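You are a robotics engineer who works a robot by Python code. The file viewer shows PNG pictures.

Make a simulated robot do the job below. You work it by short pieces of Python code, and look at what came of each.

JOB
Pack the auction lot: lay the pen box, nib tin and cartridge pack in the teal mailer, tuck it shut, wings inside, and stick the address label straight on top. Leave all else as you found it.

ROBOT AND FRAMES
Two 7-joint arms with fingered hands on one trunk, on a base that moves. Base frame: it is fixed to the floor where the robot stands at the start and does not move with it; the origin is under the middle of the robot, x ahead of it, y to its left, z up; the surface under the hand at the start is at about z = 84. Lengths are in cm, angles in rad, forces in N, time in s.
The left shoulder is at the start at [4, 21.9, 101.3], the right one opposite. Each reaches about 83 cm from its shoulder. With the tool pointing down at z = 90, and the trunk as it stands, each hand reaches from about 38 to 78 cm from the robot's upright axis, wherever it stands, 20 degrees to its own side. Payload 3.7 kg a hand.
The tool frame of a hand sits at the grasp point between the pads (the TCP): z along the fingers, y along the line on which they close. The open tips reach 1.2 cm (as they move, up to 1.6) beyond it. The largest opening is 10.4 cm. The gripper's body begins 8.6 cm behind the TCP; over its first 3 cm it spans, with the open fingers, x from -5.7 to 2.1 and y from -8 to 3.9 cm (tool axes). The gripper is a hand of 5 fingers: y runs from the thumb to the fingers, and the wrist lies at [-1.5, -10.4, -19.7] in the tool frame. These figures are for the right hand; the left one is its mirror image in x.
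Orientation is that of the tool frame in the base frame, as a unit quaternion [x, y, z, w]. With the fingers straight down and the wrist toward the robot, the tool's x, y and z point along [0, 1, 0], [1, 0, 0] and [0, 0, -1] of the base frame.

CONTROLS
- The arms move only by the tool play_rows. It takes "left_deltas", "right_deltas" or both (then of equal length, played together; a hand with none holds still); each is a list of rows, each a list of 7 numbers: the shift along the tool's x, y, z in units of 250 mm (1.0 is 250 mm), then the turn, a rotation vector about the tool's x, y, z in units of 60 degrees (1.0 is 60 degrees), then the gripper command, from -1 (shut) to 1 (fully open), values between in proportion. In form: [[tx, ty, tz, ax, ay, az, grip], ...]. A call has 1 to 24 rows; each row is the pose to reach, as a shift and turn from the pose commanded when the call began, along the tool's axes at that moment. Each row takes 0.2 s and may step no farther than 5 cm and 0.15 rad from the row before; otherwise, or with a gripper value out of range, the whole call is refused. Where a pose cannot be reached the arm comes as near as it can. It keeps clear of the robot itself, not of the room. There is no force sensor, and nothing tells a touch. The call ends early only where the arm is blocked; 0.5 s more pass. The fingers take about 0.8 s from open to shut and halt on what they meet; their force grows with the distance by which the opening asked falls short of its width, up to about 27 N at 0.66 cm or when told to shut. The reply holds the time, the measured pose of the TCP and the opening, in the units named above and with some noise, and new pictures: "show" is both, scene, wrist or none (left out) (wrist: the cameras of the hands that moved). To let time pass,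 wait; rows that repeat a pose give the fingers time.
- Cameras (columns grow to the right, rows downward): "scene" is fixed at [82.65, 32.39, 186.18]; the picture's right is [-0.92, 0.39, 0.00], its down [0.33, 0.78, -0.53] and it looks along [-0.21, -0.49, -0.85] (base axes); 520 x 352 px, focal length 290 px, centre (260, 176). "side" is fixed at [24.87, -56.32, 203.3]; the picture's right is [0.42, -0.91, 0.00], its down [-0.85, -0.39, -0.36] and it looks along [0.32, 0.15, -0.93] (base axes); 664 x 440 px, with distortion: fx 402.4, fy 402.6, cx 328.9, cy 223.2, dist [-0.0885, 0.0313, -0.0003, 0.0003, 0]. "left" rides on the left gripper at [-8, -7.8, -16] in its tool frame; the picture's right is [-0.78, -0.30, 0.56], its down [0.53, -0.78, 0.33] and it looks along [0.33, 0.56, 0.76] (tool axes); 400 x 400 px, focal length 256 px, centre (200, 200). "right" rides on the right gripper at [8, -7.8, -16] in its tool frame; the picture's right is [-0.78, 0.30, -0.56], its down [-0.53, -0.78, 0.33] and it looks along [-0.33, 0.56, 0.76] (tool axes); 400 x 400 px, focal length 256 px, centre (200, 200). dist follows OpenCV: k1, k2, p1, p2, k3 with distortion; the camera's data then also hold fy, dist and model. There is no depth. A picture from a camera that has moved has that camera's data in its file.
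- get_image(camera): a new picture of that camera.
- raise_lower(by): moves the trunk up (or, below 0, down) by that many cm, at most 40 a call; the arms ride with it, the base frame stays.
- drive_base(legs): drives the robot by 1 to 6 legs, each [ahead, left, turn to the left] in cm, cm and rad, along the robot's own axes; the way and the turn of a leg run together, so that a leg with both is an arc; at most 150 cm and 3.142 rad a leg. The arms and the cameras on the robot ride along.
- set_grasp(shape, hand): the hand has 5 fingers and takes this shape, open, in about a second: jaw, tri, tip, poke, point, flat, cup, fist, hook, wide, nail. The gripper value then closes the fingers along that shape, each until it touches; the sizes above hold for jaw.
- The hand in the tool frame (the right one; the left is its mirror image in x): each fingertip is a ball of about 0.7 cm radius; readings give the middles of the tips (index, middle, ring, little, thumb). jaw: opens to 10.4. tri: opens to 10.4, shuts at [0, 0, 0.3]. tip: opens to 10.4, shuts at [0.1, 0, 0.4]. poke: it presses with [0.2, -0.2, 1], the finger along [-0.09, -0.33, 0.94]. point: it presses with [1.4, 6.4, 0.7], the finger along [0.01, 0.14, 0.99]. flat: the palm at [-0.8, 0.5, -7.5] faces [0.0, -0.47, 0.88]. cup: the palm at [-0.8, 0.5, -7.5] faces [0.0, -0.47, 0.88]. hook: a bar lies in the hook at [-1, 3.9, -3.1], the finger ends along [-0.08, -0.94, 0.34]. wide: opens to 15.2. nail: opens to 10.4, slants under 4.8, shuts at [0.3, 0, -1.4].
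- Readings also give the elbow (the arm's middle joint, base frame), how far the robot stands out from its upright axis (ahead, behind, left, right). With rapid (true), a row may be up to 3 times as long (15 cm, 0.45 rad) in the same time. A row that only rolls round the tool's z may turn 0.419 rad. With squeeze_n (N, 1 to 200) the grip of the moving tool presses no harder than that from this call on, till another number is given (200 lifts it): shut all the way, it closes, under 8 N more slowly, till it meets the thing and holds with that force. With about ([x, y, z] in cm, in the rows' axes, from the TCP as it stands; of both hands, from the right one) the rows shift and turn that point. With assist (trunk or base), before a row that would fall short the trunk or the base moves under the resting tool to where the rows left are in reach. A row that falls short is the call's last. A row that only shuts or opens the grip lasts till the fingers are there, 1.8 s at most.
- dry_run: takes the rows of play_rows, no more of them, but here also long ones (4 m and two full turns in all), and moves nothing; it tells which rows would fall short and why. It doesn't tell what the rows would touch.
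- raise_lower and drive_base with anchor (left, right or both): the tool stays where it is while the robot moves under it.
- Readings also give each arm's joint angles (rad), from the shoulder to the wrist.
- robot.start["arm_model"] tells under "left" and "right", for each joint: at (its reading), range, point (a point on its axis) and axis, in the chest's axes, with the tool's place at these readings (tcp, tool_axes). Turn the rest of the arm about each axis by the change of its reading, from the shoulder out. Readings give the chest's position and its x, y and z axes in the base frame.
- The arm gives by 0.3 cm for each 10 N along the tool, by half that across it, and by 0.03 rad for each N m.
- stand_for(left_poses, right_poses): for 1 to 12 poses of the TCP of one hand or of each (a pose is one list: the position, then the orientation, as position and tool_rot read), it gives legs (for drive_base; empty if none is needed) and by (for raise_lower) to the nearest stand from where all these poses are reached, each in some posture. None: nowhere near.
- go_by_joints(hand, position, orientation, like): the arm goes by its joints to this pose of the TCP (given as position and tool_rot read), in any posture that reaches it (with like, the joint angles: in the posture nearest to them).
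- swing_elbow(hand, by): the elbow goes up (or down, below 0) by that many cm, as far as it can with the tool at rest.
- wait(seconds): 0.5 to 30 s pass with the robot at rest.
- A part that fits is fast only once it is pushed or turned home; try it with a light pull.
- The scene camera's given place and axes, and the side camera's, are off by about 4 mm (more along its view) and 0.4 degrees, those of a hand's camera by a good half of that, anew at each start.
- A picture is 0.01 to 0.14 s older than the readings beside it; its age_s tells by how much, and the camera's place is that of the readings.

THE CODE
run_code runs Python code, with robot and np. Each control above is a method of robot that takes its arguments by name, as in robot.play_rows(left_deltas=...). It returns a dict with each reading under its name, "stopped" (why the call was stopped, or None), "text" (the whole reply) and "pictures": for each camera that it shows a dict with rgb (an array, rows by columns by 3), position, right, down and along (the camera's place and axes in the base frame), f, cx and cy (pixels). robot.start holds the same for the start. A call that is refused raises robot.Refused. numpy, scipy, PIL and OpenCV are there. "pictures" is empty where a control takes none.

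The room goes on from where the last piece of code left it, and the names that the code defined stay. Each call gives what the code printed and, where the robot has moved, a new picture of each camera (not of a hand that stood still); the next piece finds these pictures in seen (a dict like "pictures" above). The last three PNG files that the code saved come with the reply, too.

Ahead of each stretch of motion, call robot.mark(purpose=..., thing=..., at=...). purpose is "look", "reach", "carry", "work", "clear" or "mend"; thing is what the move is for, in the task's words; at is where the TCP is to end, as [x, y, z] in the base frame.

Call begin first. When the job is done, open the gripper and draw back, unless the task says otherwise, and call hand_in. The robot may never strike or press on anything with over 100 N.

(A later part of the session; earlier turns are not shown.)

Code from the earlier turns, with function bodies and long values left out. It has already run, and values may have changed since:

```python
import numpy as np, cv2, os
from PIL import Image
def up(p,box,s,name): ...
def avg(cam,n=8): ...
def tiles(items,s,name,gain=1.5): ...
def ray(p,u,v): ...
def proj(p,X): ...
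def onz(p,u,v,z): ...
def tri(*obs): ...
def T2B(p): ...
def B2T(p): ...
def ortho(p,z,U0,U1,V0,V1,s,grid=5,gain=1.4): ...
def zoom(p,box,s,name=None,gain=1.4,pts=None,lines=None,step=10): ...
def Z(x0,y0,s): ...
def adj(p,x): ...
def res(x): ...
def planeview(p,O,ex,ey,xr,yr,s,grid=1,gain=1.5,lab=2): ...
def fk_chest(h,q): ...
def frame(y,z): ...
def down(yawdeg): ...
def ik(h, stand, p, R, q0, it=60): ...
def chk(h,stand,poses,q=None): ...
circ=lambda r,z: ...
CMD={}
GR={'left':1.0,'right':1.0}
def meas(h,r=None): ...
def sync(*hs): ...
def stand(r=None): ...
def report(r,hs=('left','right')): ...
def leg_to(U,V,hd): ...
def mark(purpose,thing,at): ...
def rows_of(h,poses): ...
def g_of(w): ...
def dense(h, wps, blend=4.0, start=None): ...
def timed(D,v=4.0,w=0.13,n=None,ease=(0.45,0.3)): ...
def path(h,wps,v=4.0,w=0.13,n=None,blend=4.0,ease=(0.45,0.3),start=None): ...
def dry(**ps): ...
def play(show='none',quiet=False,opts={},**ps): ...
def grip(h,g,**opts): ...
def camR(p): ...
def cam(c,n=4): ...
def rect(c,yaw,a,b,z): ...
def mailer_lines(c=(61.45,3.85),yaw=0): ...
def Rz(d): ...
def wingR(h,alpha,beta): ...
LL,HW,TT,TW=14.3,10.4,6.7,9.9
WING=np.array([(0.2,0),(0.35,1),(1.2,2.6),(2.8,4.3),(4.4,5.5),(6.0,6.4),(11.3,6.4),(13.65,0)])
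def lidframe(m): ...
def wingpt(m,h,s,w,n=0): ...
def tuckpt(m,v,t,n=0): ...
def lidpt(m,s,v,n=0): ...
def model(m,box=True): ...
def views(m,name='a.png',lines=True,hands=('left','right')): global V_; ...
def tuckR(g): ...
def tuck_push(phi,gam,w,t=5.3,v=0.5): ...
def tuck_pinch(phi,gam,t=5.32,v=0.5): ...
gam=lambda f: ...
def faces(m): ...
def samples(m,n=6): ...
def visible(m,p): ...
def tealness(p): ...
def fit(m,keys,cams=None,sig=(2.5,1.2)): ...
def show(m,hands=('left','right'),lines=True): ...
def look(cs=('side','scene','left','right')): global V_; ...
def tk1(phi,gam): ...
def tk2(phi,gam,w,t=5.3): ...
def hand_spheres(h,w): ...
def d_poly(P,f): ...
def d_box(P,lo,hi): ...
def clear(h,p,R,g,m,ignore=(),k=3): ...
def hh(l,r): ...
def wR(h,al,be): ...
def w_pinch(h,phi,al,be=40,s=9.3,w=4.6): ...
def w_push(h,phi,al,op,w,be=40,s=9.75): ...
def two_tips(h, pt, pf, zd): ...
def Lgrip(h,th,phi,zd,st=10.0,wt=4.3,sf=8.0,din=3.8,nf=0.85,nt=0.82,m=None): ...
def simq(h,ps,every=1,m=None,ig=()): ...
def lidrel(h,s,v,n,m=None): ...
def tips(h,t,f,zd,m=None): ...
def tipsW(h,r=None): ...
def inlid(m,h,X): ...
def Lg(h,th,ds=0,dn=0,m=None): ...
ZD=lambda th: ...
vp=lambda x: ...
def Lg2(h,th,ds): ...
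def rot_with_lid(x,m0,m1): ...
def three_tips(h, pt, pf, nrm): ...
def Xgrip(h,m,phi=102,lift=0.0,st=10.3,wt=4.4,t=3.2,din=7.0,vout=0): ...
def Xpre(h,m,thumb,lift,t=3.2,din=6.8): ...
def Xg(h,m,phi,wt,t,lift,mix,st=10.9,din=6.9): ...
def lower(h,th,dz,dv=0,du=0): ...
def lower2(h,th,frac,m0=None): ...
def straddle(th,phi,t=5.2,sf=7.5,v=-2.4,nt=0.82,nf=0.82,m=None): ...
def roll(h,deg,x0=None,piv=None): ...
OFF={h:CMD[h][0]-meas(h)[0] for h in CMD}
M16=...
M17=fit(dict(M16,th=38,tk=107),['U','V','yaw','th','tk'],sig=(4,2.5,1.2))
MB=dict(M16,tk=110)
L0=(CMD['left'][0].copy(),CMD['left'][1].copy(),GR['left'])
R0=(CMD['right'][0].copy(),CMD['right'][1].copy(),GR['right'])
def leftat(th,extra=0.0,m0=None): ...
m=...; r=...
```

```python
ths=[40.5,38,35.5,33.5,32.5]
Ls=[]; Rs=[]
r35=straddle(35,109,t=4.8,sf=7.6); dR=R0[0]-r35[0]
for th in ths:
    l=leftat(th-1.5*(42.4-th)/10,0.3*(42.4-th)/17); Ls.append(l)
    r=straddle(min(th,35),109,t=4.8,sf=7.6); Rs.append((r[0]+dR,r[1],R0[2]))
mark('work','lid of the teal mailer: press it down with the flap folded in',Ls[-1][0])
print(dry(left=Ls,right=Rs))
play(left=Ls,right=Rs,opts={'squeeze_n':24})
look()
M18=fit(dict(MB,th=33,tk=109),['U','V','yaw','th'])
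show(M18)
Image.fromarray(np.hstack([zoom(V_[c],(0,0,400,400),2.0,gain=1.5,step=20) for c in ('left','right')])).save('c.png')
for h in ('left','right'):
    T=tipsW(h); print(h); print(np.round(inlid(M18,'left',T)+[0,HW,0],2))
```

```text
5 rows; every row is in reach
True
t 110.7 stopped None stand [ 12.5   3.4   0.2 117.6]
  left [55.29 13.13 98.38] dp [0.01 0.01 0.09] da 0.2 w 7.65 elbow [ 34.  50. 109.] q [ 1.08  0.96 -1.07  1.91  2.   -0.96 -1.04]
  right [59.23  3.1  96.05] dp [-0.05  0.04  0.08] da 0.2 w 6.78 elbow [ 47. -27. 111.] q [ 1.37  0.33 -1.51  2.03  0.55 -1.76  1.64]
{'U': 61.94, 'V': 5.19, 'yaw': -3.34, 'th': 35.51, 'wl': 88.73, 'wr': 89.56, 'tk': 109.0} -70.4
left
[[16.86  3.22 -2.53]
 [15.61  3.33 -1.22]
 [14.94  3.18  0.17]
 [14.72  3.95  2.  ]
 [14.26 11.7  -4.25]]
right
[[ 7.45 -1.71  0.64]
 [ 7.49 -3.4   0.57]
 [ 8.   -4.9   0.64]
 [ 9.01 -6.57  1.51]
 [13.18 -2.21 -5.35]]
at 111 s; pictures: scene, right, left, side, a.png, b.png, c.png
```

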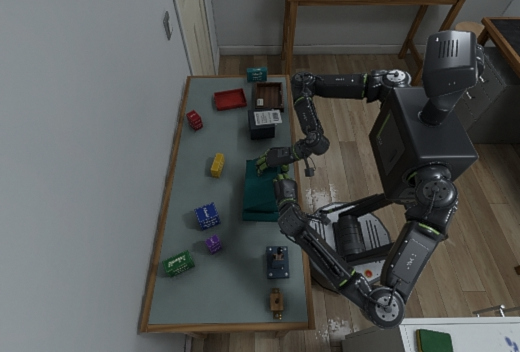

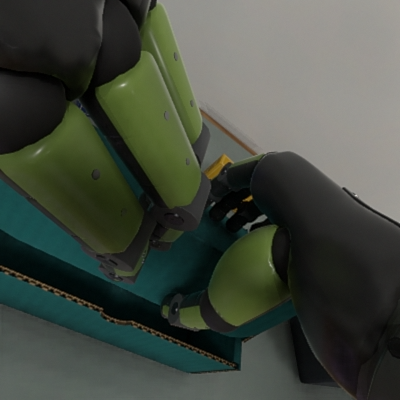

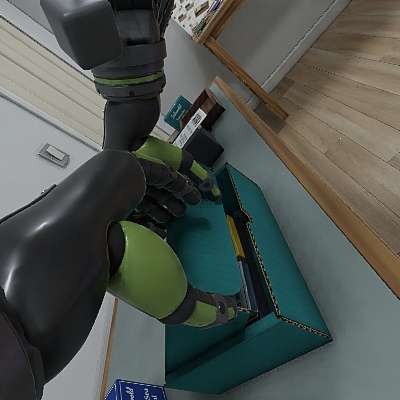

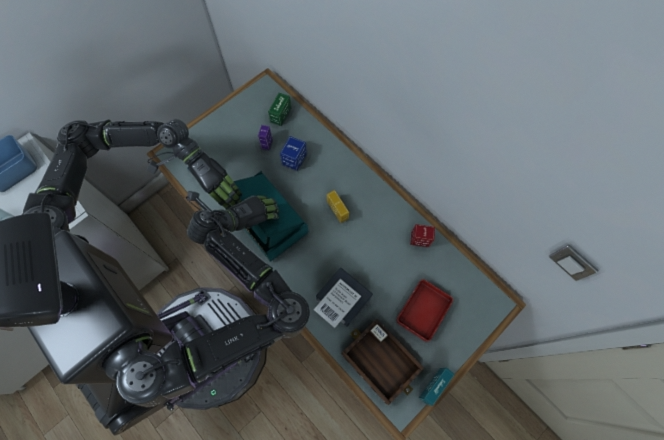

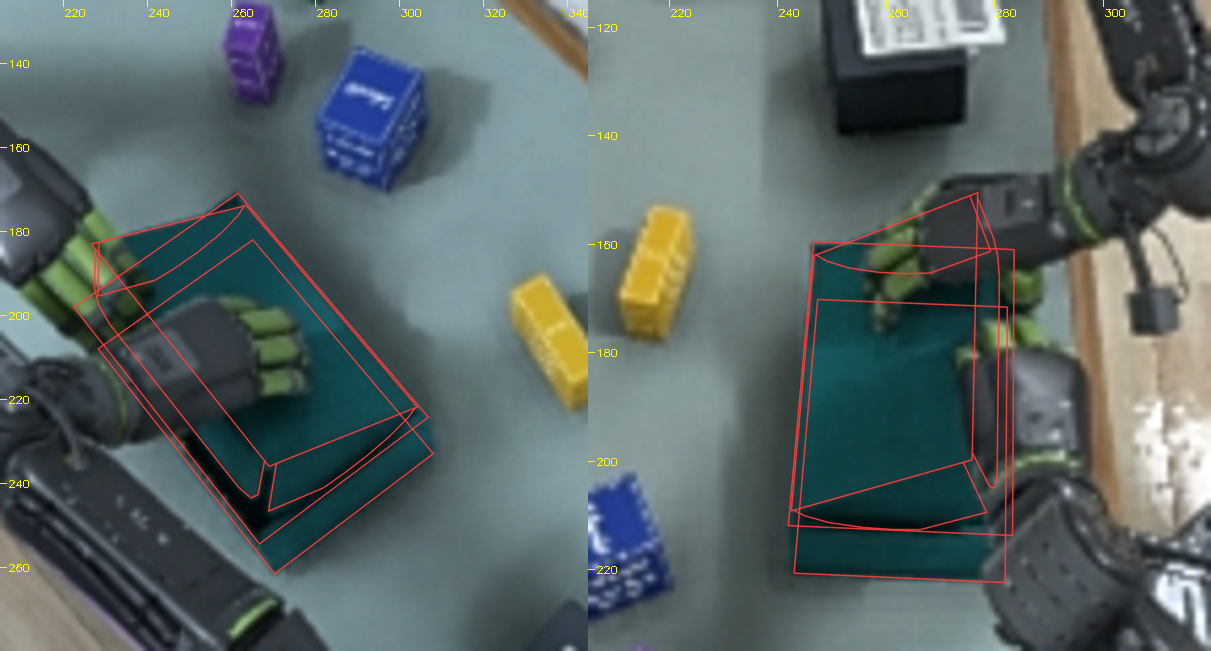

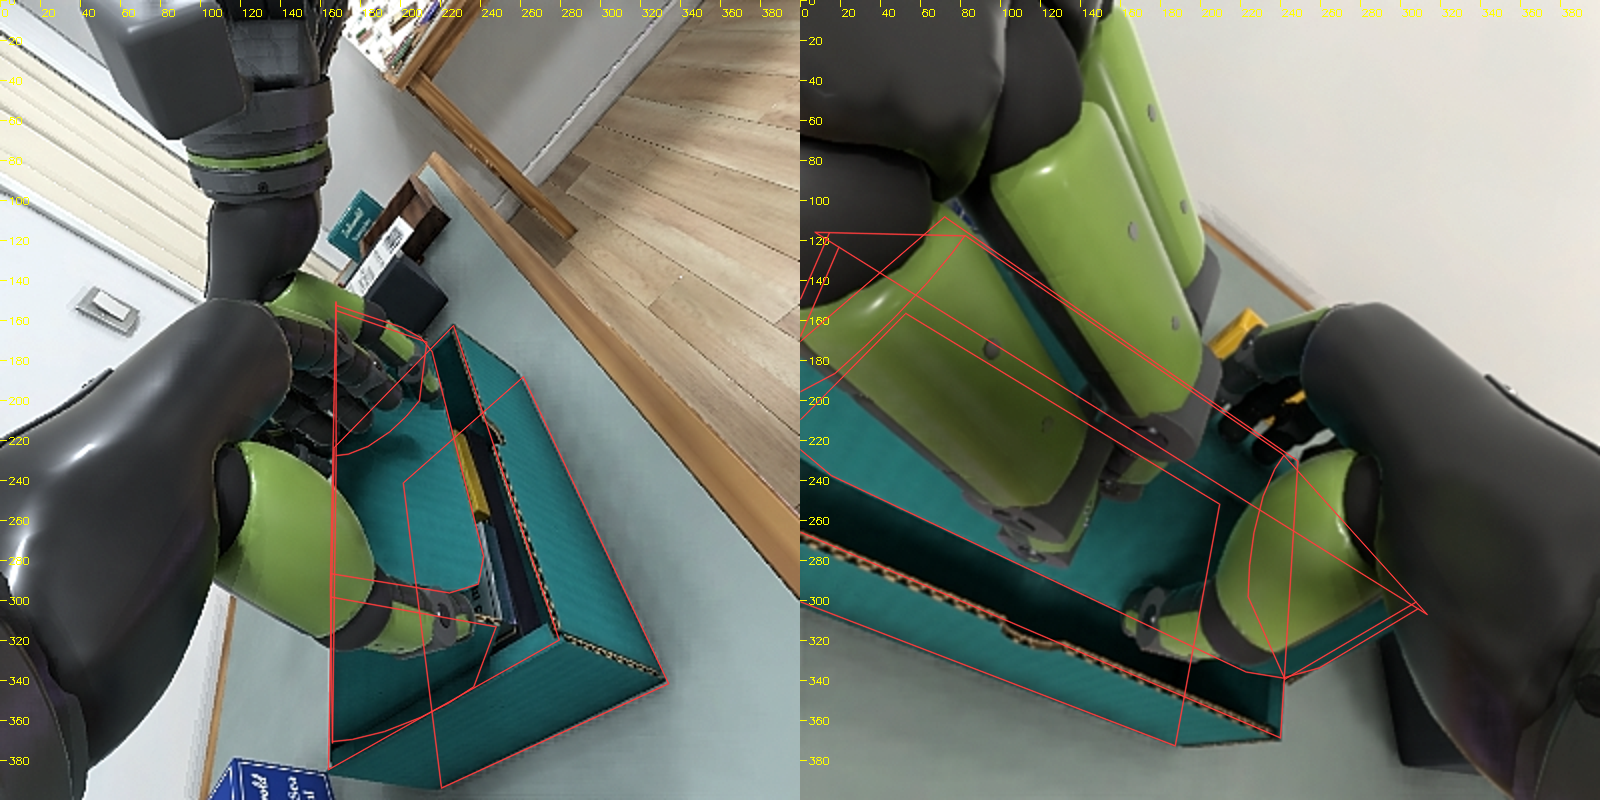

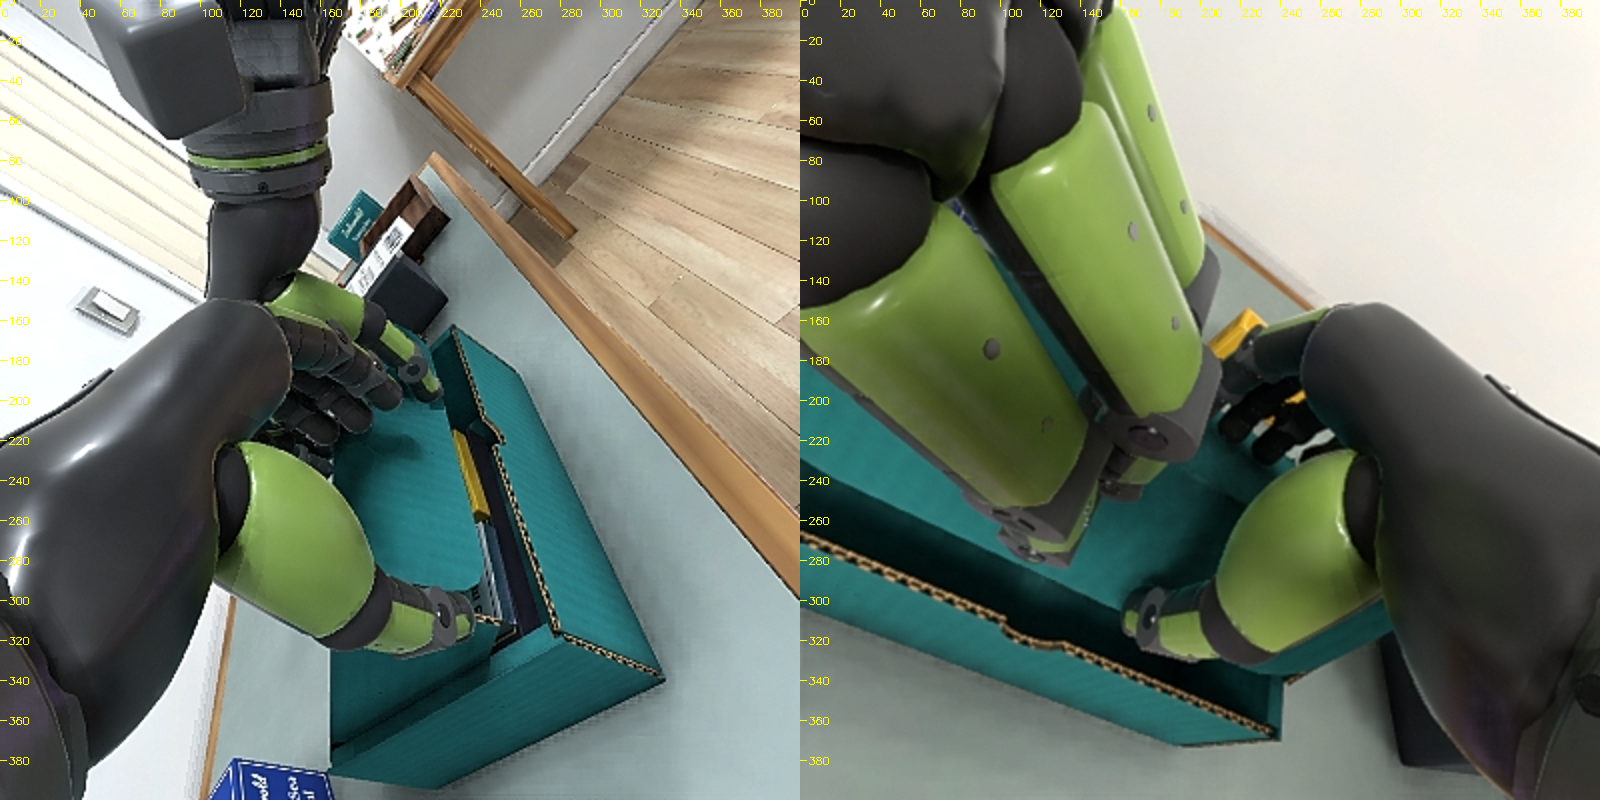

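```python
MB=dict(M18,tk=109,yaw=-3.6)
Lc=(CMD['left'][0].copy(),CMD['left'][1].copy(),GR['left']); Rc=(CMD['right'][0].copy(),CMD['right'][1].copy(),GR['right'])
ring_off=tipsW('left')[2]-Lc[0]
def left_ring(th,s,n,v=3.2): return (lidpt(dict(MB,th=th),s,v,n)-ring_off,Lc[1],Lc[2])
Ls=[];Rs=[]
for th,t,s,n in [(31,4.8,14.6,0.9),(28.5,4.7,14.3,0.9),(26,4.5,14.15,0.85),(24,4.3,14.1,0.8),(23,4.2,14.1,0.8)]:
    l=left_ring(th,s,n); r=straddle(th,109,t=t,sf=7.7)
    Ls.append(l); Rs.append((r[0]+dR*[1,1,0],r[1],r[2]))
    m=dict(MB,th=th)
    print(th,np.round(l[0],2),np.round(r[0],2),round((r[2]+1)*5.2,2),'hh %.1f'%hh(l,r),'|',clear('left',*l,m,k=4),'|',clear('right',*r,m,k=7))
print(np.round(Lc[0],2),np.round(Rc[0],2),(Rc[2]+1)*5.2)
print(dry(left=Ls,right=Rs))
```

```text
31 [55.32 13.16 97.77] [59.06  3.06 95.76] 6.74 hh 2.9 | ring_tip/lid -0.1 ring_tip/flap -0.1 middle_tip/flap 0.4 middle_tip/lid 0.4 | thumb_tip/flap -0.1 index_tip/lid 0.1 middle_tip/lid 0.1 ring_tip/lid 0.3 thumb/flap 0.5 index/lid 0.7 middle/lid 0.8
28.5 [55.23 13.17 97.09] [58.9   3.07 95.36] 6.7 hh 3.0 | ring_tip/lid -0.1 ring_tip/flap -0.1 middle_tip/flap 0.2 middle_tip/lid 0.2 | thumb_tip/flap -0.1 middle_tip/lid 0.1 index_tip/lid 0.1 ring_tip/lid 0.3 thumb/flap 0.5 index/lid 0.7 middle/lid 0.8
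26 [55.02 13.18 96.44] [58.77  3.08 95.01] 6.62 hh 3.0 | ring_tip/lid -0.1 ring_tip/flap -0.1 middle_tip/flap 0.1 middle_tip/lid 0.1 | thumb_tip/flap -0.1 middle_tip/lid 0.0 index_tip/lid 0.0 ring_tip/lid 0.3 thumb/flap 0.5 index/lid 0.7 middle/lid 0.8
24 [54.81 13.19 95.94] [58.68  3.08 94.74] 6.54 hh 3.0 | ring_tip/lid -0.2 ring_tip/flap -0.1 middle_tip/flap 0.1 middle_tip/lid 0.1 | thumb_tip/flap -0.1 middle_tip/lid 0.0 index_tip/lid 0.0 ring_tip/lid 0.3 thumb/flap 0.5 index/lid 0.7 middle/lid 0.8
23 [54.7  13.2  95.72] [58.63  3.08 94.61] 6.5 hh 3.0 | ring_tip/lid -0.2 ring_tip/flap -0.1 middle_tip/flap 0.1 middle_tip/lid 0.1 | thumb_tip/flap -0.1 middle_tip/lid 0.0 index_tip/lid 0.0 ring_tip/lid 0.3 thumb/flap 0.5 thumb_tip/wallF 0.7 index/lid 0.7
[55.29 13.12 98.29] [59.28  3.06 95.97] 6.688323179496583
5 rows; every row is in reach
True
at 111 s; pictures: scene, side
```

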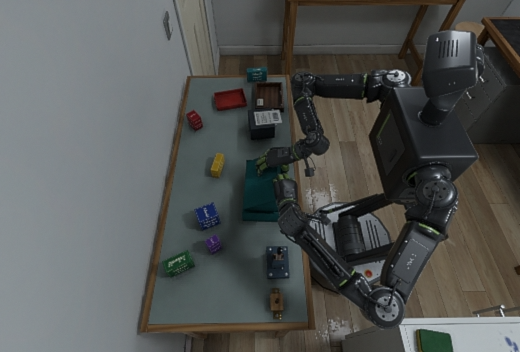

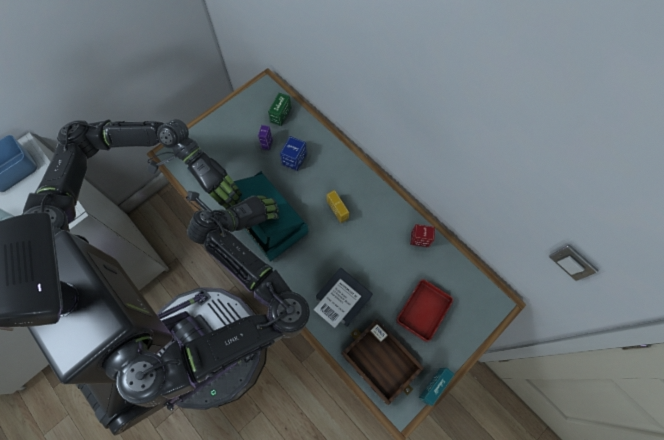

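```python
Ls=[];Rs=[]
for th,t,tl,s,n in [(31,4.8,34.8,14.6,0.85),(29,4.7,31.5,14.2,0.85),(26.5,4.5,28,14.1,0.85),(24.3,4.3,25,14.1,0.8),(23,4.2,23,14.1,0.8)]:
    l=left_ring(tl,s,n); r=straddle(th,109,t=t,sf=7.7)
    w=(r[2]+1)*5.2; Ls.append(l); Rs.append((r[0]+dR*[1,1,0]+r[1][:,1]*max(0,(6.69-w)/2+0.05),r[1],Rc[2]))
mark('work','lid of the teal mailer: lead the tuck flap inside the front wall',Rs[-1][0])
play(left=Ls,right=Rs)
look()
M19=fit(dict(MB,th=25,tk=109),['U','V','yaw','th'])
show(M19)
Image.fromarray(np.hstack([zoom(V_[c],(0,0,400,400),2.0,gain=1.5,step=20) for c in ('left','right')])).save('c.png')
for h in ('left','right'):
    T=tipsW(h); print(h); print(np.round(inlid(M19,'left',T)+[0,HW,0],2))
```

```text
t 112.2 stopped None stand [ 12.6   3.4   0.2 117.6]
  left [54.76 13.18 95.78] dp [ 0.06 -0.02  0.06] da 0.3 w 7.67 elbow [ 33.  51. 108.] q [ 1.02  0.97 -1.08  1.92  1.98 -0.92 -1.08]
  right [58.9   2.88 94.62] dp [ 0.06 -0.07 -0.03] da 0.3 w 6.46 elbow [ 46. -27. 110.] q [ 1.33  0.33 -1.6   2.08  0.39 -1.78  1.7 ]
{'U': 62.46, 'V': 5.32, 'yaw': -0.66, 'th': 17.93, 'wl': 88.73, 'wr': 89.56, 'tk': 109.0} -57.8
left
[[16.85  3.49 -0.07]
 [15.38  3.32  0.77]
 [14.04  3.45  1.83]
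 [13.4   3.86  3.67]
 [14.57 11.92 -2.37]]
right
[[ 7.73 -2.04  1.45]
 [ 7.79 -3.79  1.5 ]
 [ 8.19 -5.32  1.58]
 [ 9.09 -6.93  2.73]
 [14.21 -2.3  -3.03]]
at 112 s; pictures: scene, right, left, side, a.png, b.png, c.png
```

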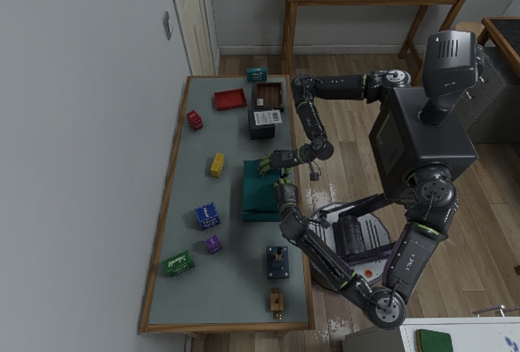

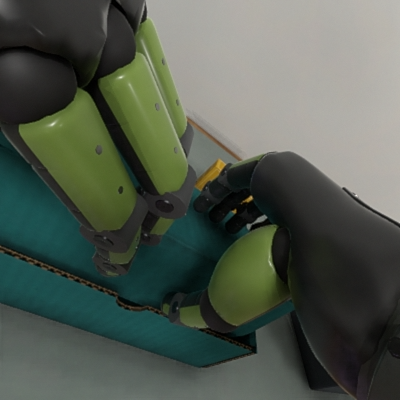

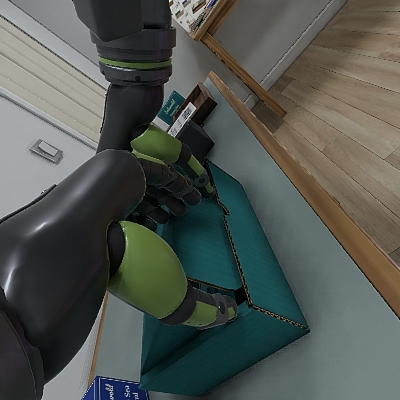

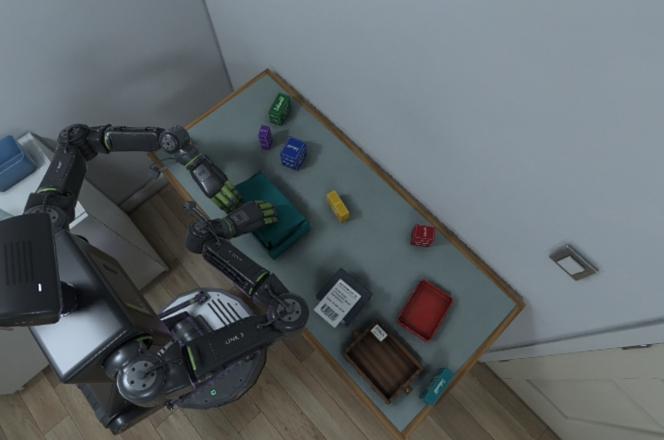

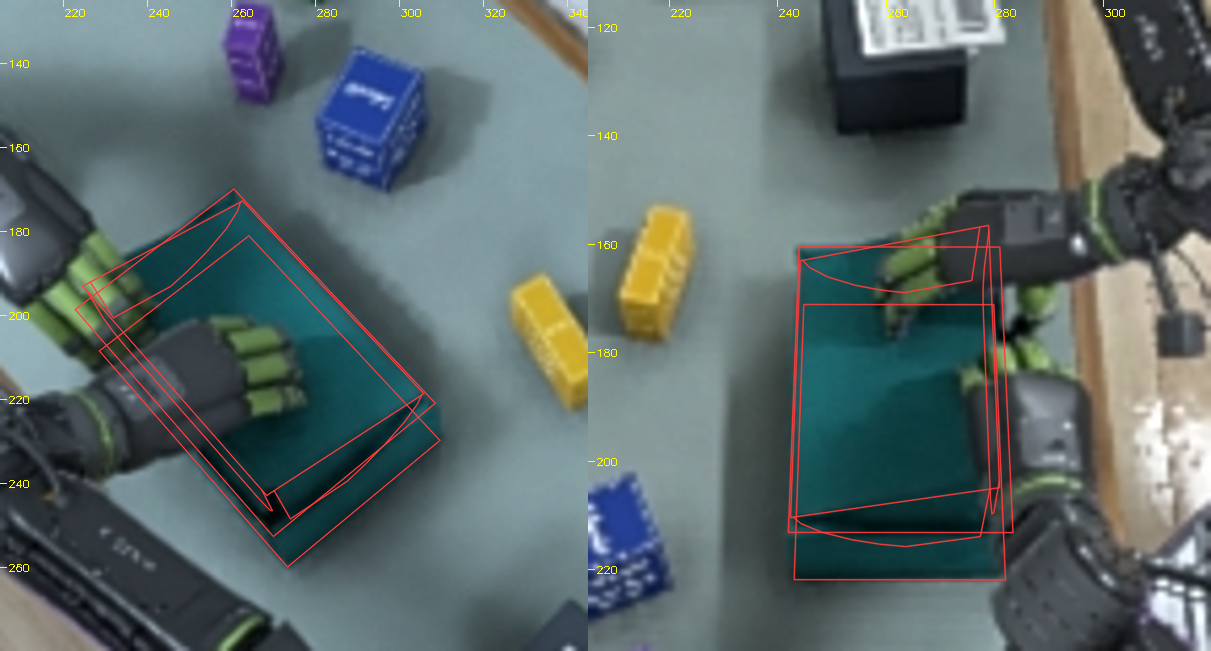

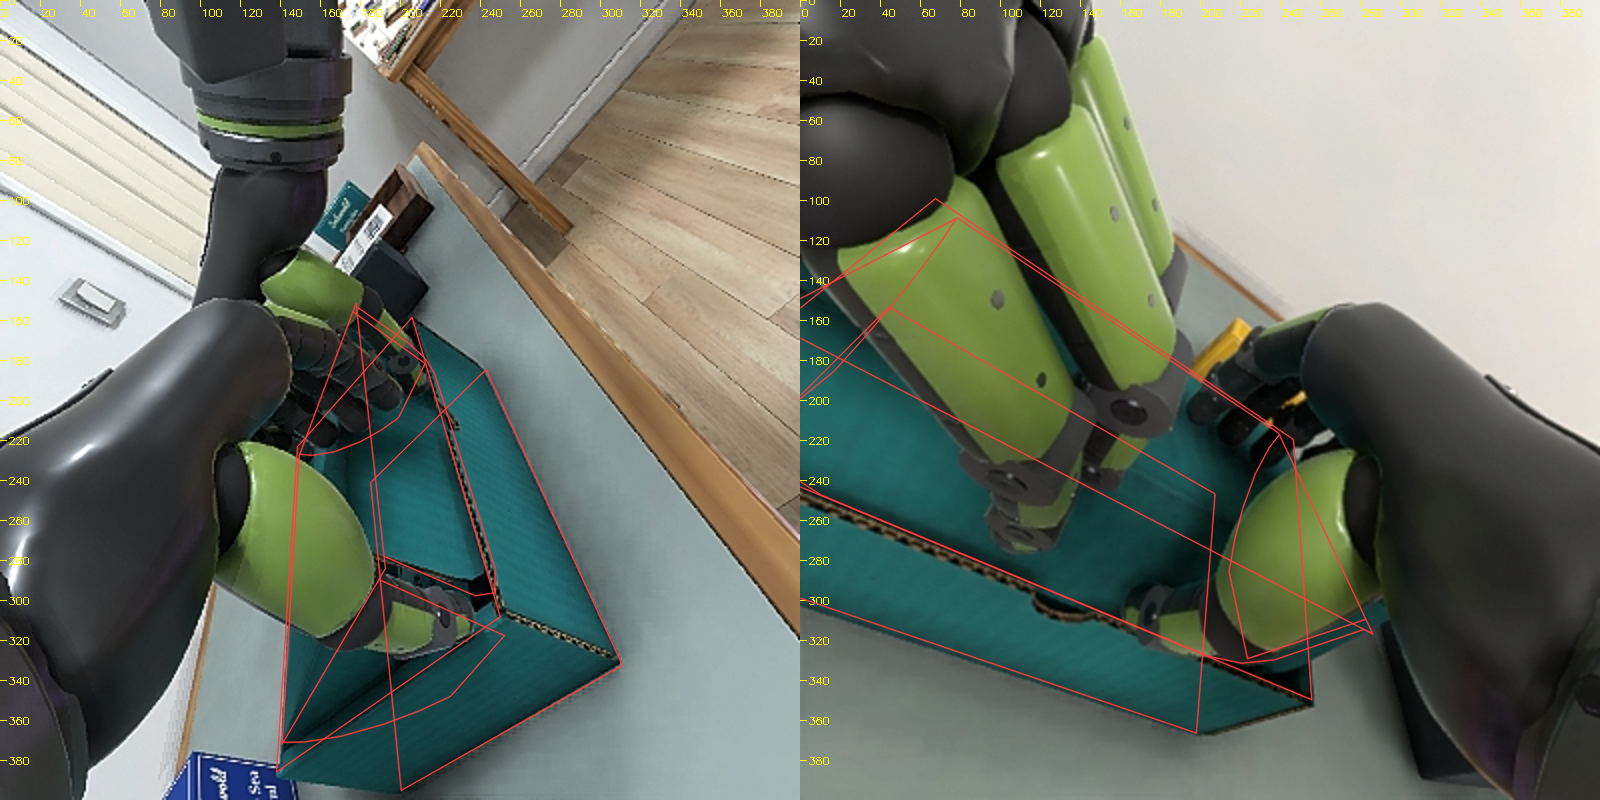

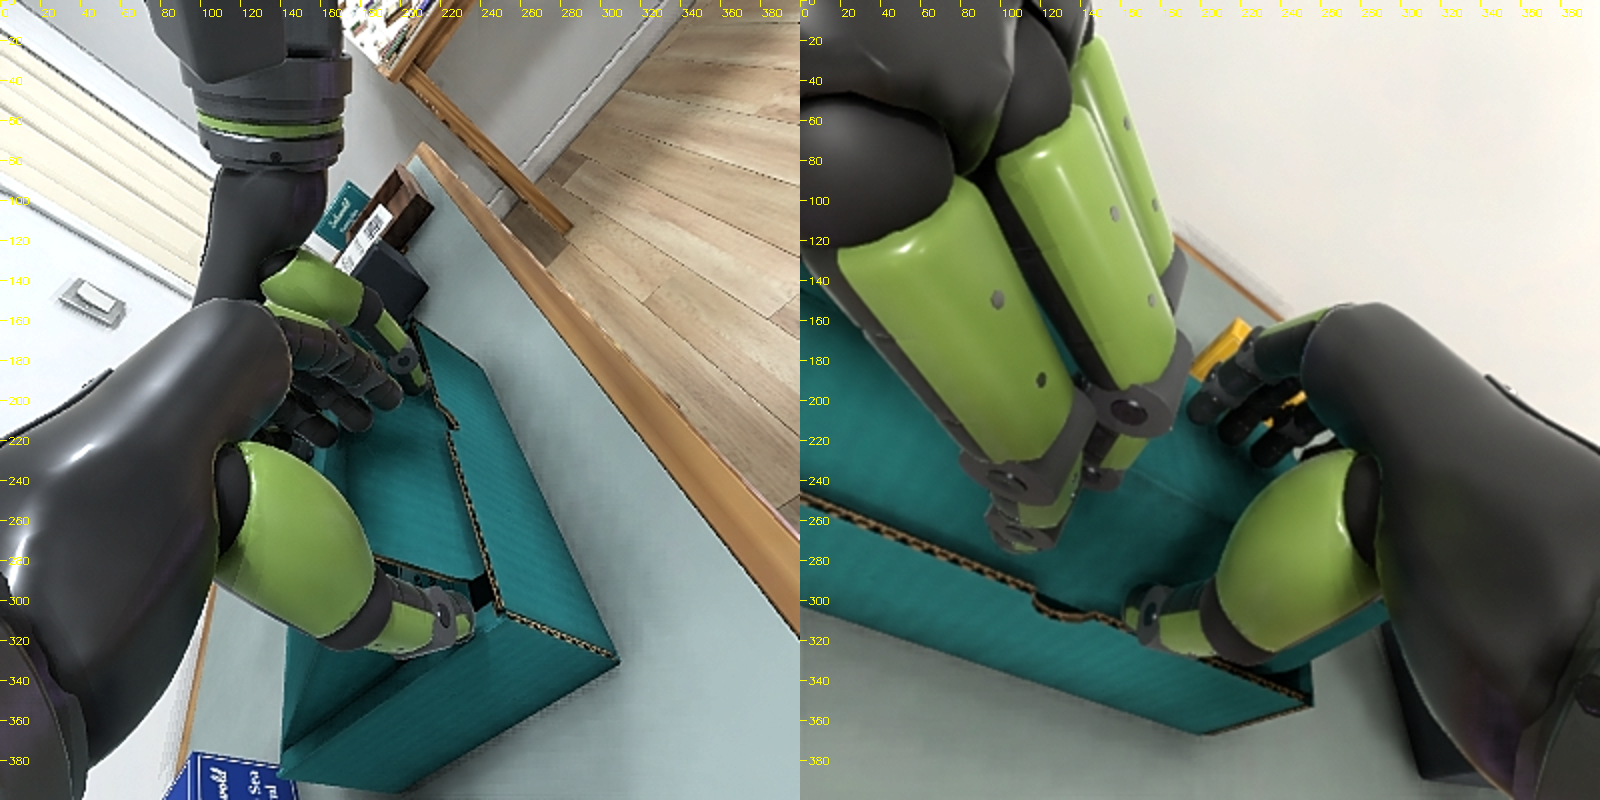

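```python
M19=fit(dict(M19,th=23,tk=104),['U','V','yaw'],sig=(1.2,))
M19=fit(M19,['th','tk'],cams=['left','right','side'],sig=(1.2,))
show(M19)
Image.fromarray(np.hstack([zoom(V_['left'],(130,140,330,340),4.0,gain=1.8,step=20),zoom(V_['right'],(0,200,280,400),4.0,gain=2.0,step=20)])).save('c.png')
for h in ('left','right'):
    T=tipsW(h); print(h); print(np.round(inlid(M19,'left',T)+[0,HW,0],2))
```

```text
{'U': 62.46, 'V': 5.29, 'yaw': -0.63, 'th': 23.0, 'wl': 88.73, 'wr': 89.56, 'tk': 104.0} -58.4
{'U': 62.46, 'V': 5.29, 'yaw': -0.63, 'th': 23.05, 'wl': 88.73, 'wr': 89.56, 'tk': 111.13} -42.6
left
[[16.77  3.51 -1.57]
 [15.39  3.35 -0.61]
 [14.15  3.47  0.57]
 [13.67  3.89  2.46]
 [14.3  11.95 -3.66]]
right
[[ 7.83 -2.02  0.75]
 [ 7.9  -3.77  0.8 ]
 [ 8.3  -5.3   0.84]
 [ 9.3  -6.9   1.9 ]
 [13.88 -2.27 -4.29]]
at 112 s; pictures: a.png, b.png, c.png
```

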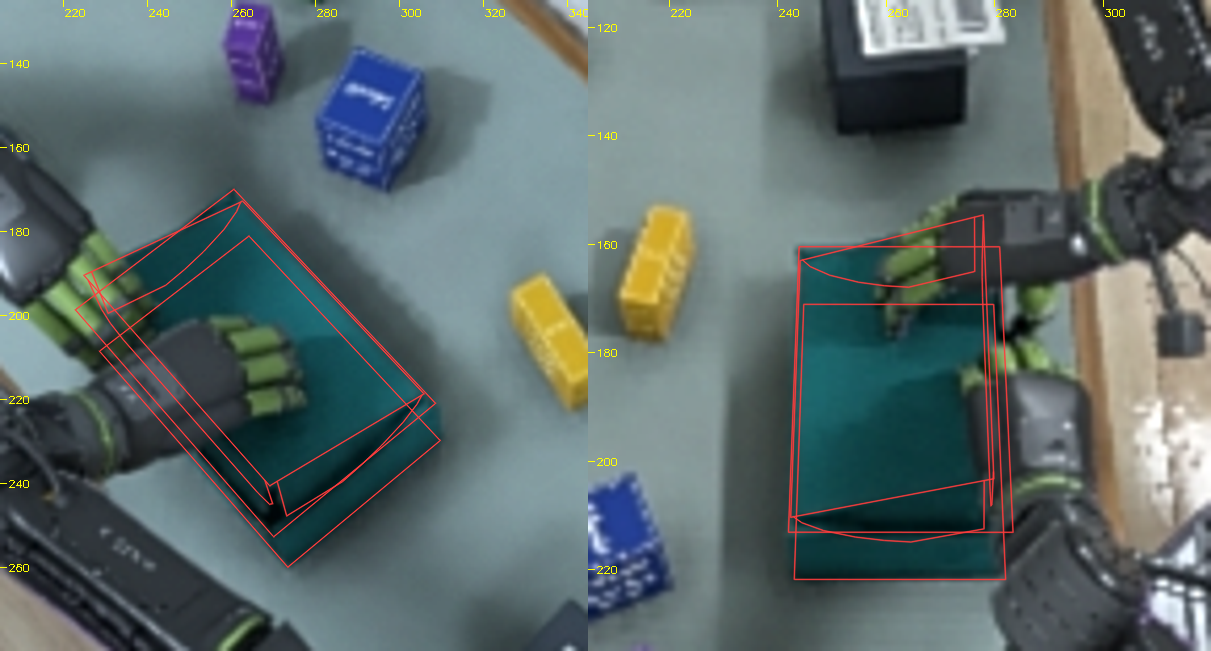

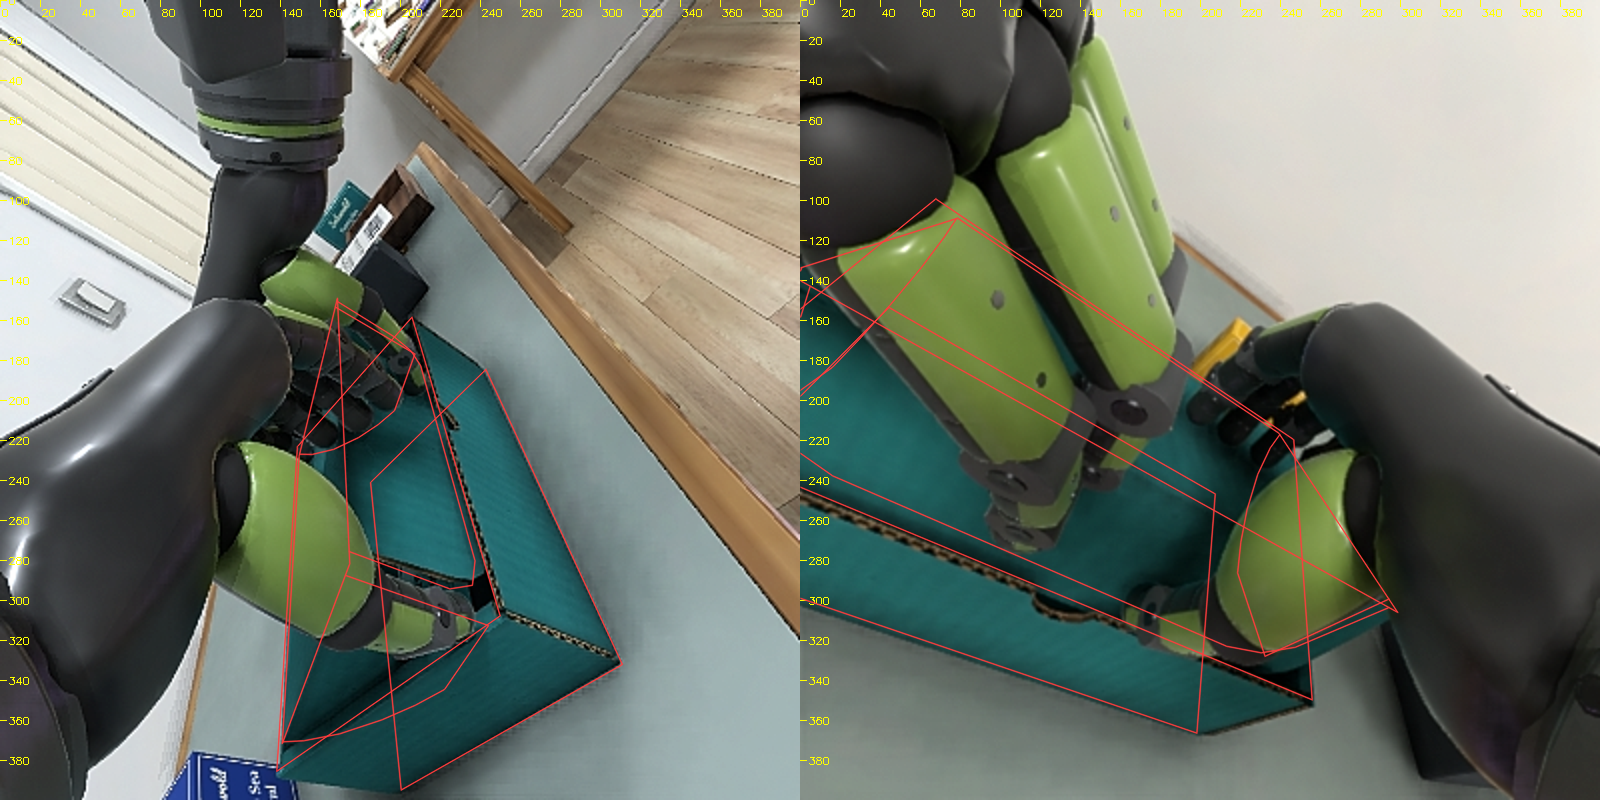

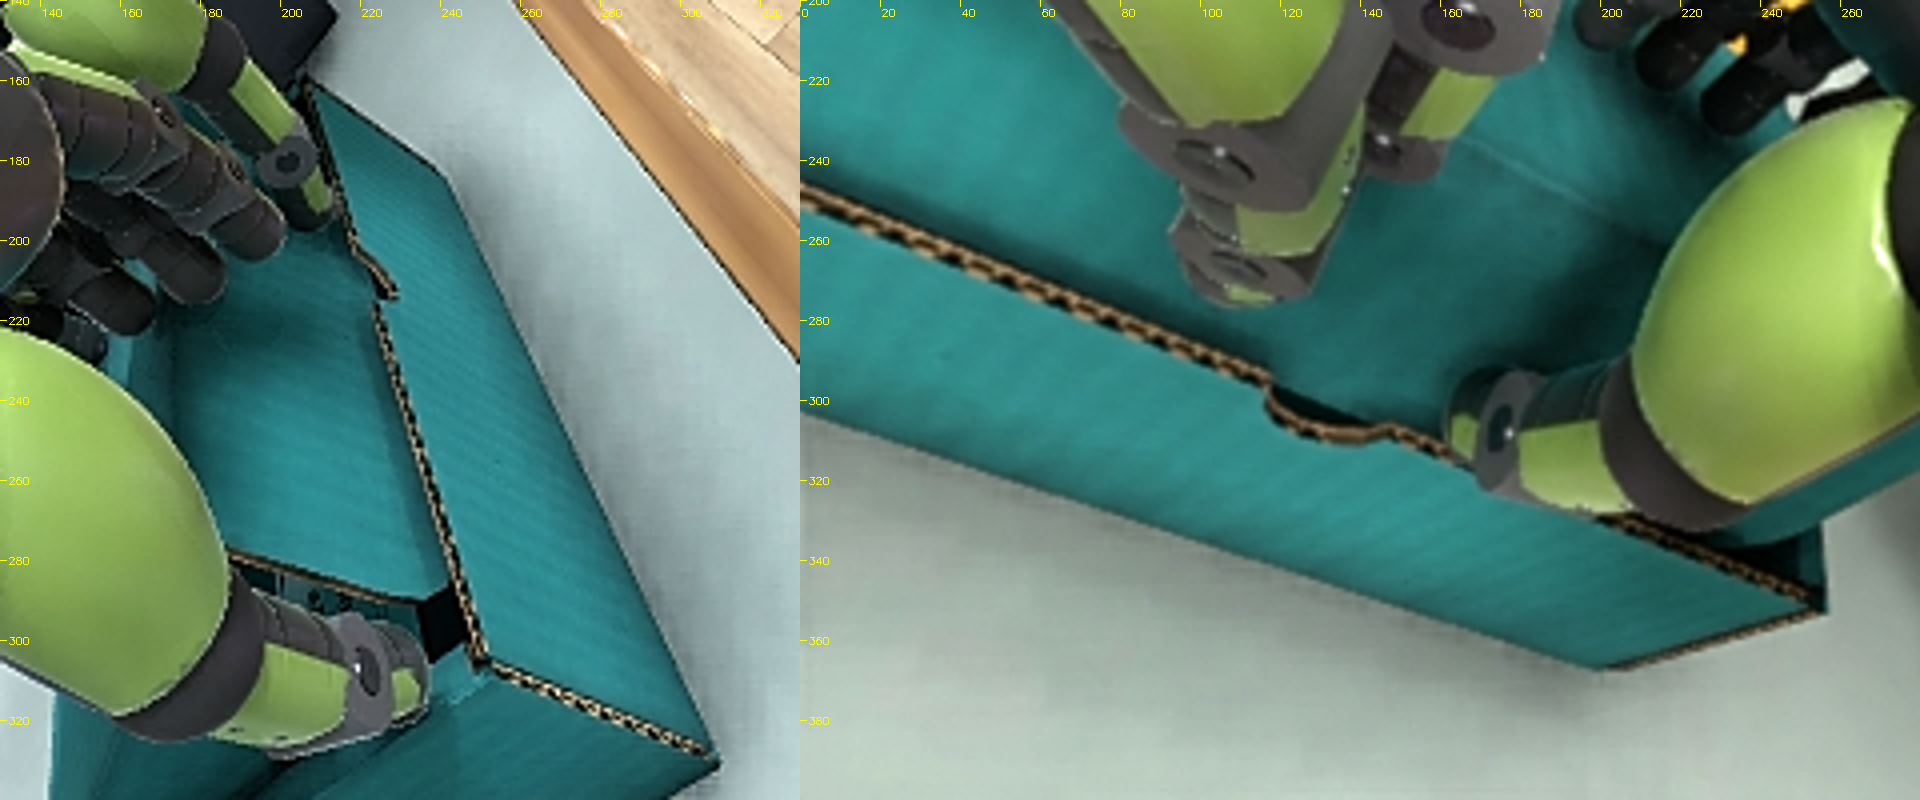

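```python
MB=dict(M19,tk=106)
Lc=(CMD['left'][0].copy(),CMD['left'][1].copy(),GR['left']); Rc=(CMD['right'][0].copy(),CMD['right'][1].copy(),GR['right'])
TL=tipsW('left'); TR=tipsW('right')
ridge0=lidpt(MB,LL,3.4,0); idx_off=TR[0]-Rc[0]
wl0=(Lc[2]+1)*5.2
def left_p(th,w,dz=0):
    return (Lc[0]+lidpt(dict(MB,th=th),LL,3.4,0)-ridge0-Lc[1][:,1]*(w-wl0)/2+[0,0,dz],Lc[1],w/5.2-1)
def right_p(th,s,v,n): return (lidpt(dict(MB,th=th),s,v,n)-idx_off,Rc[1],Rc[2])
plan=[(22,8.0,9.0,-2.2,1.25),(20.5,8.6,10.6,-2.6,1.5),(18.5,9.1,11.7,-2.9,1.2),(15.5,9.1,11.9,-3,0.85),(12,9.1,11.9,-3,0.8),(9,9.1,11.9,-3,0.8),(5,9.1,11.9,-3,0.8),(2,9.1,11.9,-3,0.7),(0,9.1,11.9,-3,0.55)]
Ls=[];Rs=[]
for th,w,s,v,n in plan:
    l=left_p(th,w); r=right_p(th,s,v,n); Ls.append(l); Rs.append(r); m=dict(MB,th=th,tk=90+th*0.65)
    print(th,np.round(l[0],2),np.round(r[0],2),'hh %.1f'%hh(l,r),'vp',np.round(vp(l),1),'|',clear('left',*l,m,k=6),'|',clear('right',*r,m,k=6))
print(dry(left=Ls,right=Rs))
```

```text
22 [54.63 13.44 95.4 ] [57.88  2.78 95.43] hh 3.6 vp 5.8 | ring_tip/lid -0.3 ring_tip/flap -0.3 ring/flap 0.3 ring/lid 0.3 middle_tip/flap 0.4 middle_tip/lid 0.5 | middle_tip/lid 0.4 index_tip/lid 0.5 ring_tip/lid 0.7 thumb_tip/flap 1.1 index/lid 1.2 middle/lid 1.2
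20.5 [54.53 13.72 94.95] [56.35  2.4  96.01] hh 4.7 vp 5.3 | ring_tip/lid -0.3 ring_tip/flap -0.3 ring/lid 0.3 ring/flap 0.3 middle_tip/flap 0.4 middle_tip/lid 0.5 | middle_tip/lid 0.7 index_tip/lid 0.7 ring_tip/lid 0.9 index/lid 1.4 middle/lid 1.4 ring/lid 1.7
18.5 [54.39 13.96 94.4 ] [55.03  2.11 95.75] hh 5.2 vp 4.8 | ring_tip/lid -0.3 ring_tip/flap -0.3 ring/lid 0.3 ring/flap 0.3 middle_tip/flap 0.4 middle_tip/lid 0.5 | middle_tip/lid 0.4 index_tip/lid 0.4 ring_tip/lid 0.7 index/lid 1.1 middle/lid 1.2 ring/lid 1.4
15.5 [54.18 13.96 93.68] [54.5   2.02 94.89] hh 5.3 vp 4.2 | ring_tip/lid -0.4 ring_tip/flap -0.3 ring/lid 0.3 ring/flap 0.3 middle_tip/flap 0.4 middle_tip/lid 0.5 | middle_tip/lid 0.1 index_tip/lid 0.1 ring_tip/lid 0.3 index/lid 0.8 middle/lid 0.8 ring/lid 1.1
12 [53.97 13.97 92.83] [54.27  2.02 94.15] hh 5.3 vp 3.5 | ring_tip/lid -0.4 ring_tip/flap -0.3 ring/flap 0.3 ring/lid 0.3 middle_tip/flap 0.4 middle_tip/lid 0.5 | middle_tip/lid 0.0 index_tip/lid 0.0 ring_tip/lid 0.3 index/lid 0.7 middle/lid 0.8 ring/lid 1.1
9 [53.83 13.97 92.09] [54.12  2.02 93.55] hh 5.3 vp 2.8 | ring_tip/lid -0.4 ring_tip/flap -0.3 ring/lid 0.3 ring/flap 0.3 middle_tip/flap 0.4 middle_tip/lid 0.5 | middle_tip/lid 0.0 index_tip/lid 0.0 ring_tip/lid 0.3 index/lid 0.8 middle/lid 0.8 ring/lid 1.1
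5 [53.71 13.97 91.1 ] [53.96  2.02 92.73] hh 5.3 vp 2.0 | ring_tip/lid -0.4 ring_tip/flap -0.3 ring/lid 0.3 ring/flap 0.3 middle_tip/flap 0.5 middle_tip/lid 0.5 | middle_tip/lid 0.0 index_tip/lid 0.0 ring_tip/lid 0.3 index/lid 0.8 middle/lid 0.8 ring/lid 1.1
2 [53.66 13.97 90.36] [53.88  2.02 92.01] hh 5.3 vp 1.4 | ring_tip/lid -0.4 ring_tip/flap -0.3 ring_tip/wallF 0.2 middle_tip/wallF 0.2 ring/lid 0.3 ring/flap 0.3 | middle_tip/lid -0.1 index_tip/lid -0.1 ring_tip/lid 0.2 index/lid 0.7 middle/lid 0.7 ring/lid 1.0
0 [53.66 13.97 89.86] [53.85  2.03 91.45] hh 5.3 vp 0.9 | ring_tip/lid -0.4 ring_tip/flap -0.3 ring_tip/wallF -0.2 middle_tip/wallF 0.2 ring/lid 0.3 ring/flap 0.3 | index_tip/lid -0.2 middle_tip/lid -0.2 ring_tip/lid 0.1 index/lid 0.5 middle/lid 0.5 ring/lid 0.9
9 rows; every row is in reach
True
at 112 s; pictures: scene, side
```

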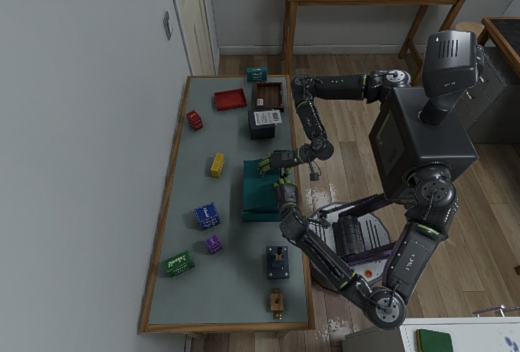

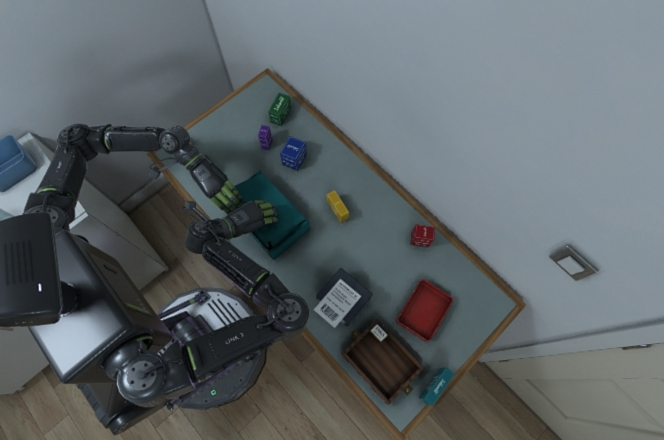

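```python
plan=[(22,0,22,9.0,-2.1,1.25),(20.5,0,20.5,10.7,-1.7,1.5),(19,0,19,11.9,-1.3,1.2),(19,0,17,12.1,-1.2,0.8),(19,0.8,14,12.1,-1.2,0.8),(19,2.5,11,12.1,-1.2,0.8),(19,4.5,8.5,12.1,-1.2,0.8),(19,5.8,7,12.1,-1.2,0.8)]
Ls=[];Rs=[]
for tl,dz,th,s,v,n in plan:
    l=left_p(tl,wl0,dz); l=(l[0]+np.array([0,0.45*dz,0]),l[1],l[2]); r=right_p(th,s,v,n); Ls.append(l); Rs.append(r); m=dict(MB,th=th,tk=90+th*0.65)
    print(th,np.round(l[0],2),np.round(r[0],2),'hh %.1f'%hh(l,r),'vp',np.round(vp(l),1),'|',clear('left',*l,m,k=7),'|',clear('right',*r,m,k=4))
ok=dry(left=Ls,right=Rs)
if ok and min(hh(l,r) for l,r in zip(Ls,Rs))>1.5:
    mark('work','lid of the teal mailer: press it shut',Rs[-1][0])
    play(left=Ls,right=Rs)
    look()
    M20=fit(dict(MB,th=8,tk=95),['U','V','yaw'])
    show(M20)
    Image.fromarray(np.hstack([zoom(V_[c],(0,0,400,400),2.0,gain=1.5,step=20) for c in ('left','right')])).save('c.png')
    T=tipsW('right'); print(np.round(inlid(M20,'left',T)+[0,HW,0],2))
```

```text
22 [54.6  13.2  95.48] [57.88  2.88 95.43] hh 3.4 vp 5.9 | ring_tip/lid -0.3 ring_tip/flap -0.3 ring/flap 0.3 ring/lid 0.3 middle_tip/flap 0.4 middle_tip/lid 0.5 middle/flap 0.7 | middle_tip/lid 0.4 index_tip/lid 0.5 ring_tip/lid 0.7 thumb_tip/flap 1.1
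20.5 [54.47 13.2  95.13] [56.26  3.3  96.05] hh 3.7 vp 5.6 | ring_tip/lid -0.3 ring_tip/flap -0.3 ring/flap 0.3 ring/lid 0.3 middle_tip/flap 0.4 middle_tip/lid 0.5 middle/lid 0.7 | middle_tip/lid 0.7 index_tip/lid 0.7 ring_tip/lid 0.9 index/lid 1.4
19 [54.34 13.2  94.78] [54.9   3.71 95.9 ] hh 3.5 vp 5.3 | ring_tip/lid -0.3 ring_tip/flap -0.3 ring/lid 0.3 ring/flap 0.3 thumb_tip/wallL 0.4 middle_tip/flap 0.4 middle_tip/lid 0.5 | middle_tip/lid 0.4 index_tip/lid 0.4 ring_tip/lid 0.7 index/lid 1.1
17 [54.34 13.2  94.78] [54.43  3.82 95.2 ] hh 3.1 vp 5.3 | ring_tip/lid 0.1 ring_tip/flap 0.2 middle_tip/lid 0.3 middle_tip/flap 0.3 thumb_tip/wallL 0.4 thumb_tip/wallF 0.6 middle/flap 0.8 | middle_tip/lid 0.0 index_tip/lid 0.0 ring_tip/lid 0.3 index/lid 0.7
14 [54.34 13.56 95.58] [54.22  3.82 94.6 ] hh 3.0 vp 6.0 | middle_tip/lid 1.2 middle_tip/flap 1.2 thumb_tip/wallL 1.2 thumb_tip/wallF 1.4 thumb_tip/lid 1.7 ring_tip/lid 1.7 ring_tip/flap 1.7 | middle_tip/lid 0.0 index_tip/lid 0.0 ring_tip/lid 0.3 index/lid 0.7
11 [54.34 14.33 97.28] [54.04  3.82 93.99] hh 3.2 vp 7.4 | thumb_tip/lid 2.1 thumb_tip/wingL 2.5 thumb_tip/flap 2.6 thumb_tip/wallL 3.1 thumb/lid 3.1 thumb_tip/wallF 3.3 thumb/wingL 3.4 | middle_tip/lid 0.0 index_tip/lid 0.0 ring_tip/lid 0.3 index/lid 0.8
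8.5 [54.34 15.23 99.28] [53.92  3.82 93.48] hh 4.0 vp 9.1 | thumb_tip/lid 4.4 thumb_tip/wingL 4.6 thumb_tip/flap 4.7 thumb_tip/wallL 5.3 thumb/lid 5.5 thumb_tip/wallF 5.5 thumb/wingL 5.7 | middle_tip/lid 0.0 index_tip/lid 0.0 ring_tip/lid 0.3 index/lid 0.8
7 [ 54.34  15.81 100.58] [53.85  3.83 93.16] hh 4.6 vp 9.0 | thumb_tip/lid 6.0 thumb_tip/wingL 6.2 thumb_tip/flap 6.3 thumb_tip/wallL 6.7 thumb_tip/wallF 6.9 thumb/lid 7.1 thumb/wingL 7.3 | middle_tip/lid 0.0 index_tip/lid 0.0 ring_tip/lid 0.3 index/lid 0.8
8 rows; every row is in reach
t 115.1 stopped None stand [ 12.6   3.3   0.2 117.4]
  left [ 54.54  15.6  100.59] dp [ 0.2  -0.21  0.01] da 0.2 w 7.67 elbow [ 32.  52. 110.] q [ 1.09  1.03 -1.01  1.93  2.07 -1.02 -1.05]
  right [53.76  3.74 93.07] dp [-0.09 -0.09 -0.09] da 0.3 w 6.8 elbow [ 46. -25. 109.] q [ 1.3   0.26 -1.66  2.19  0.35 -1.93  1.8 ]
{'U': 62.49, 'V': 5.32, 'yaw': -0.45, 'th': 8.0, 'wl': 88.73, 'wr': 89.56, 'tk': 95.0} -70.1
[[12.29 -1.23  0.51]
 [12.34 -2.98  0.58]
 [12.54 -4.54  0.99]
 [12.92 -6.03  2.09]
 [19.64 -1.5  -2.83]]
at 115 s; pictures: scene, right, left, side, a.png, b.png, c.png
```

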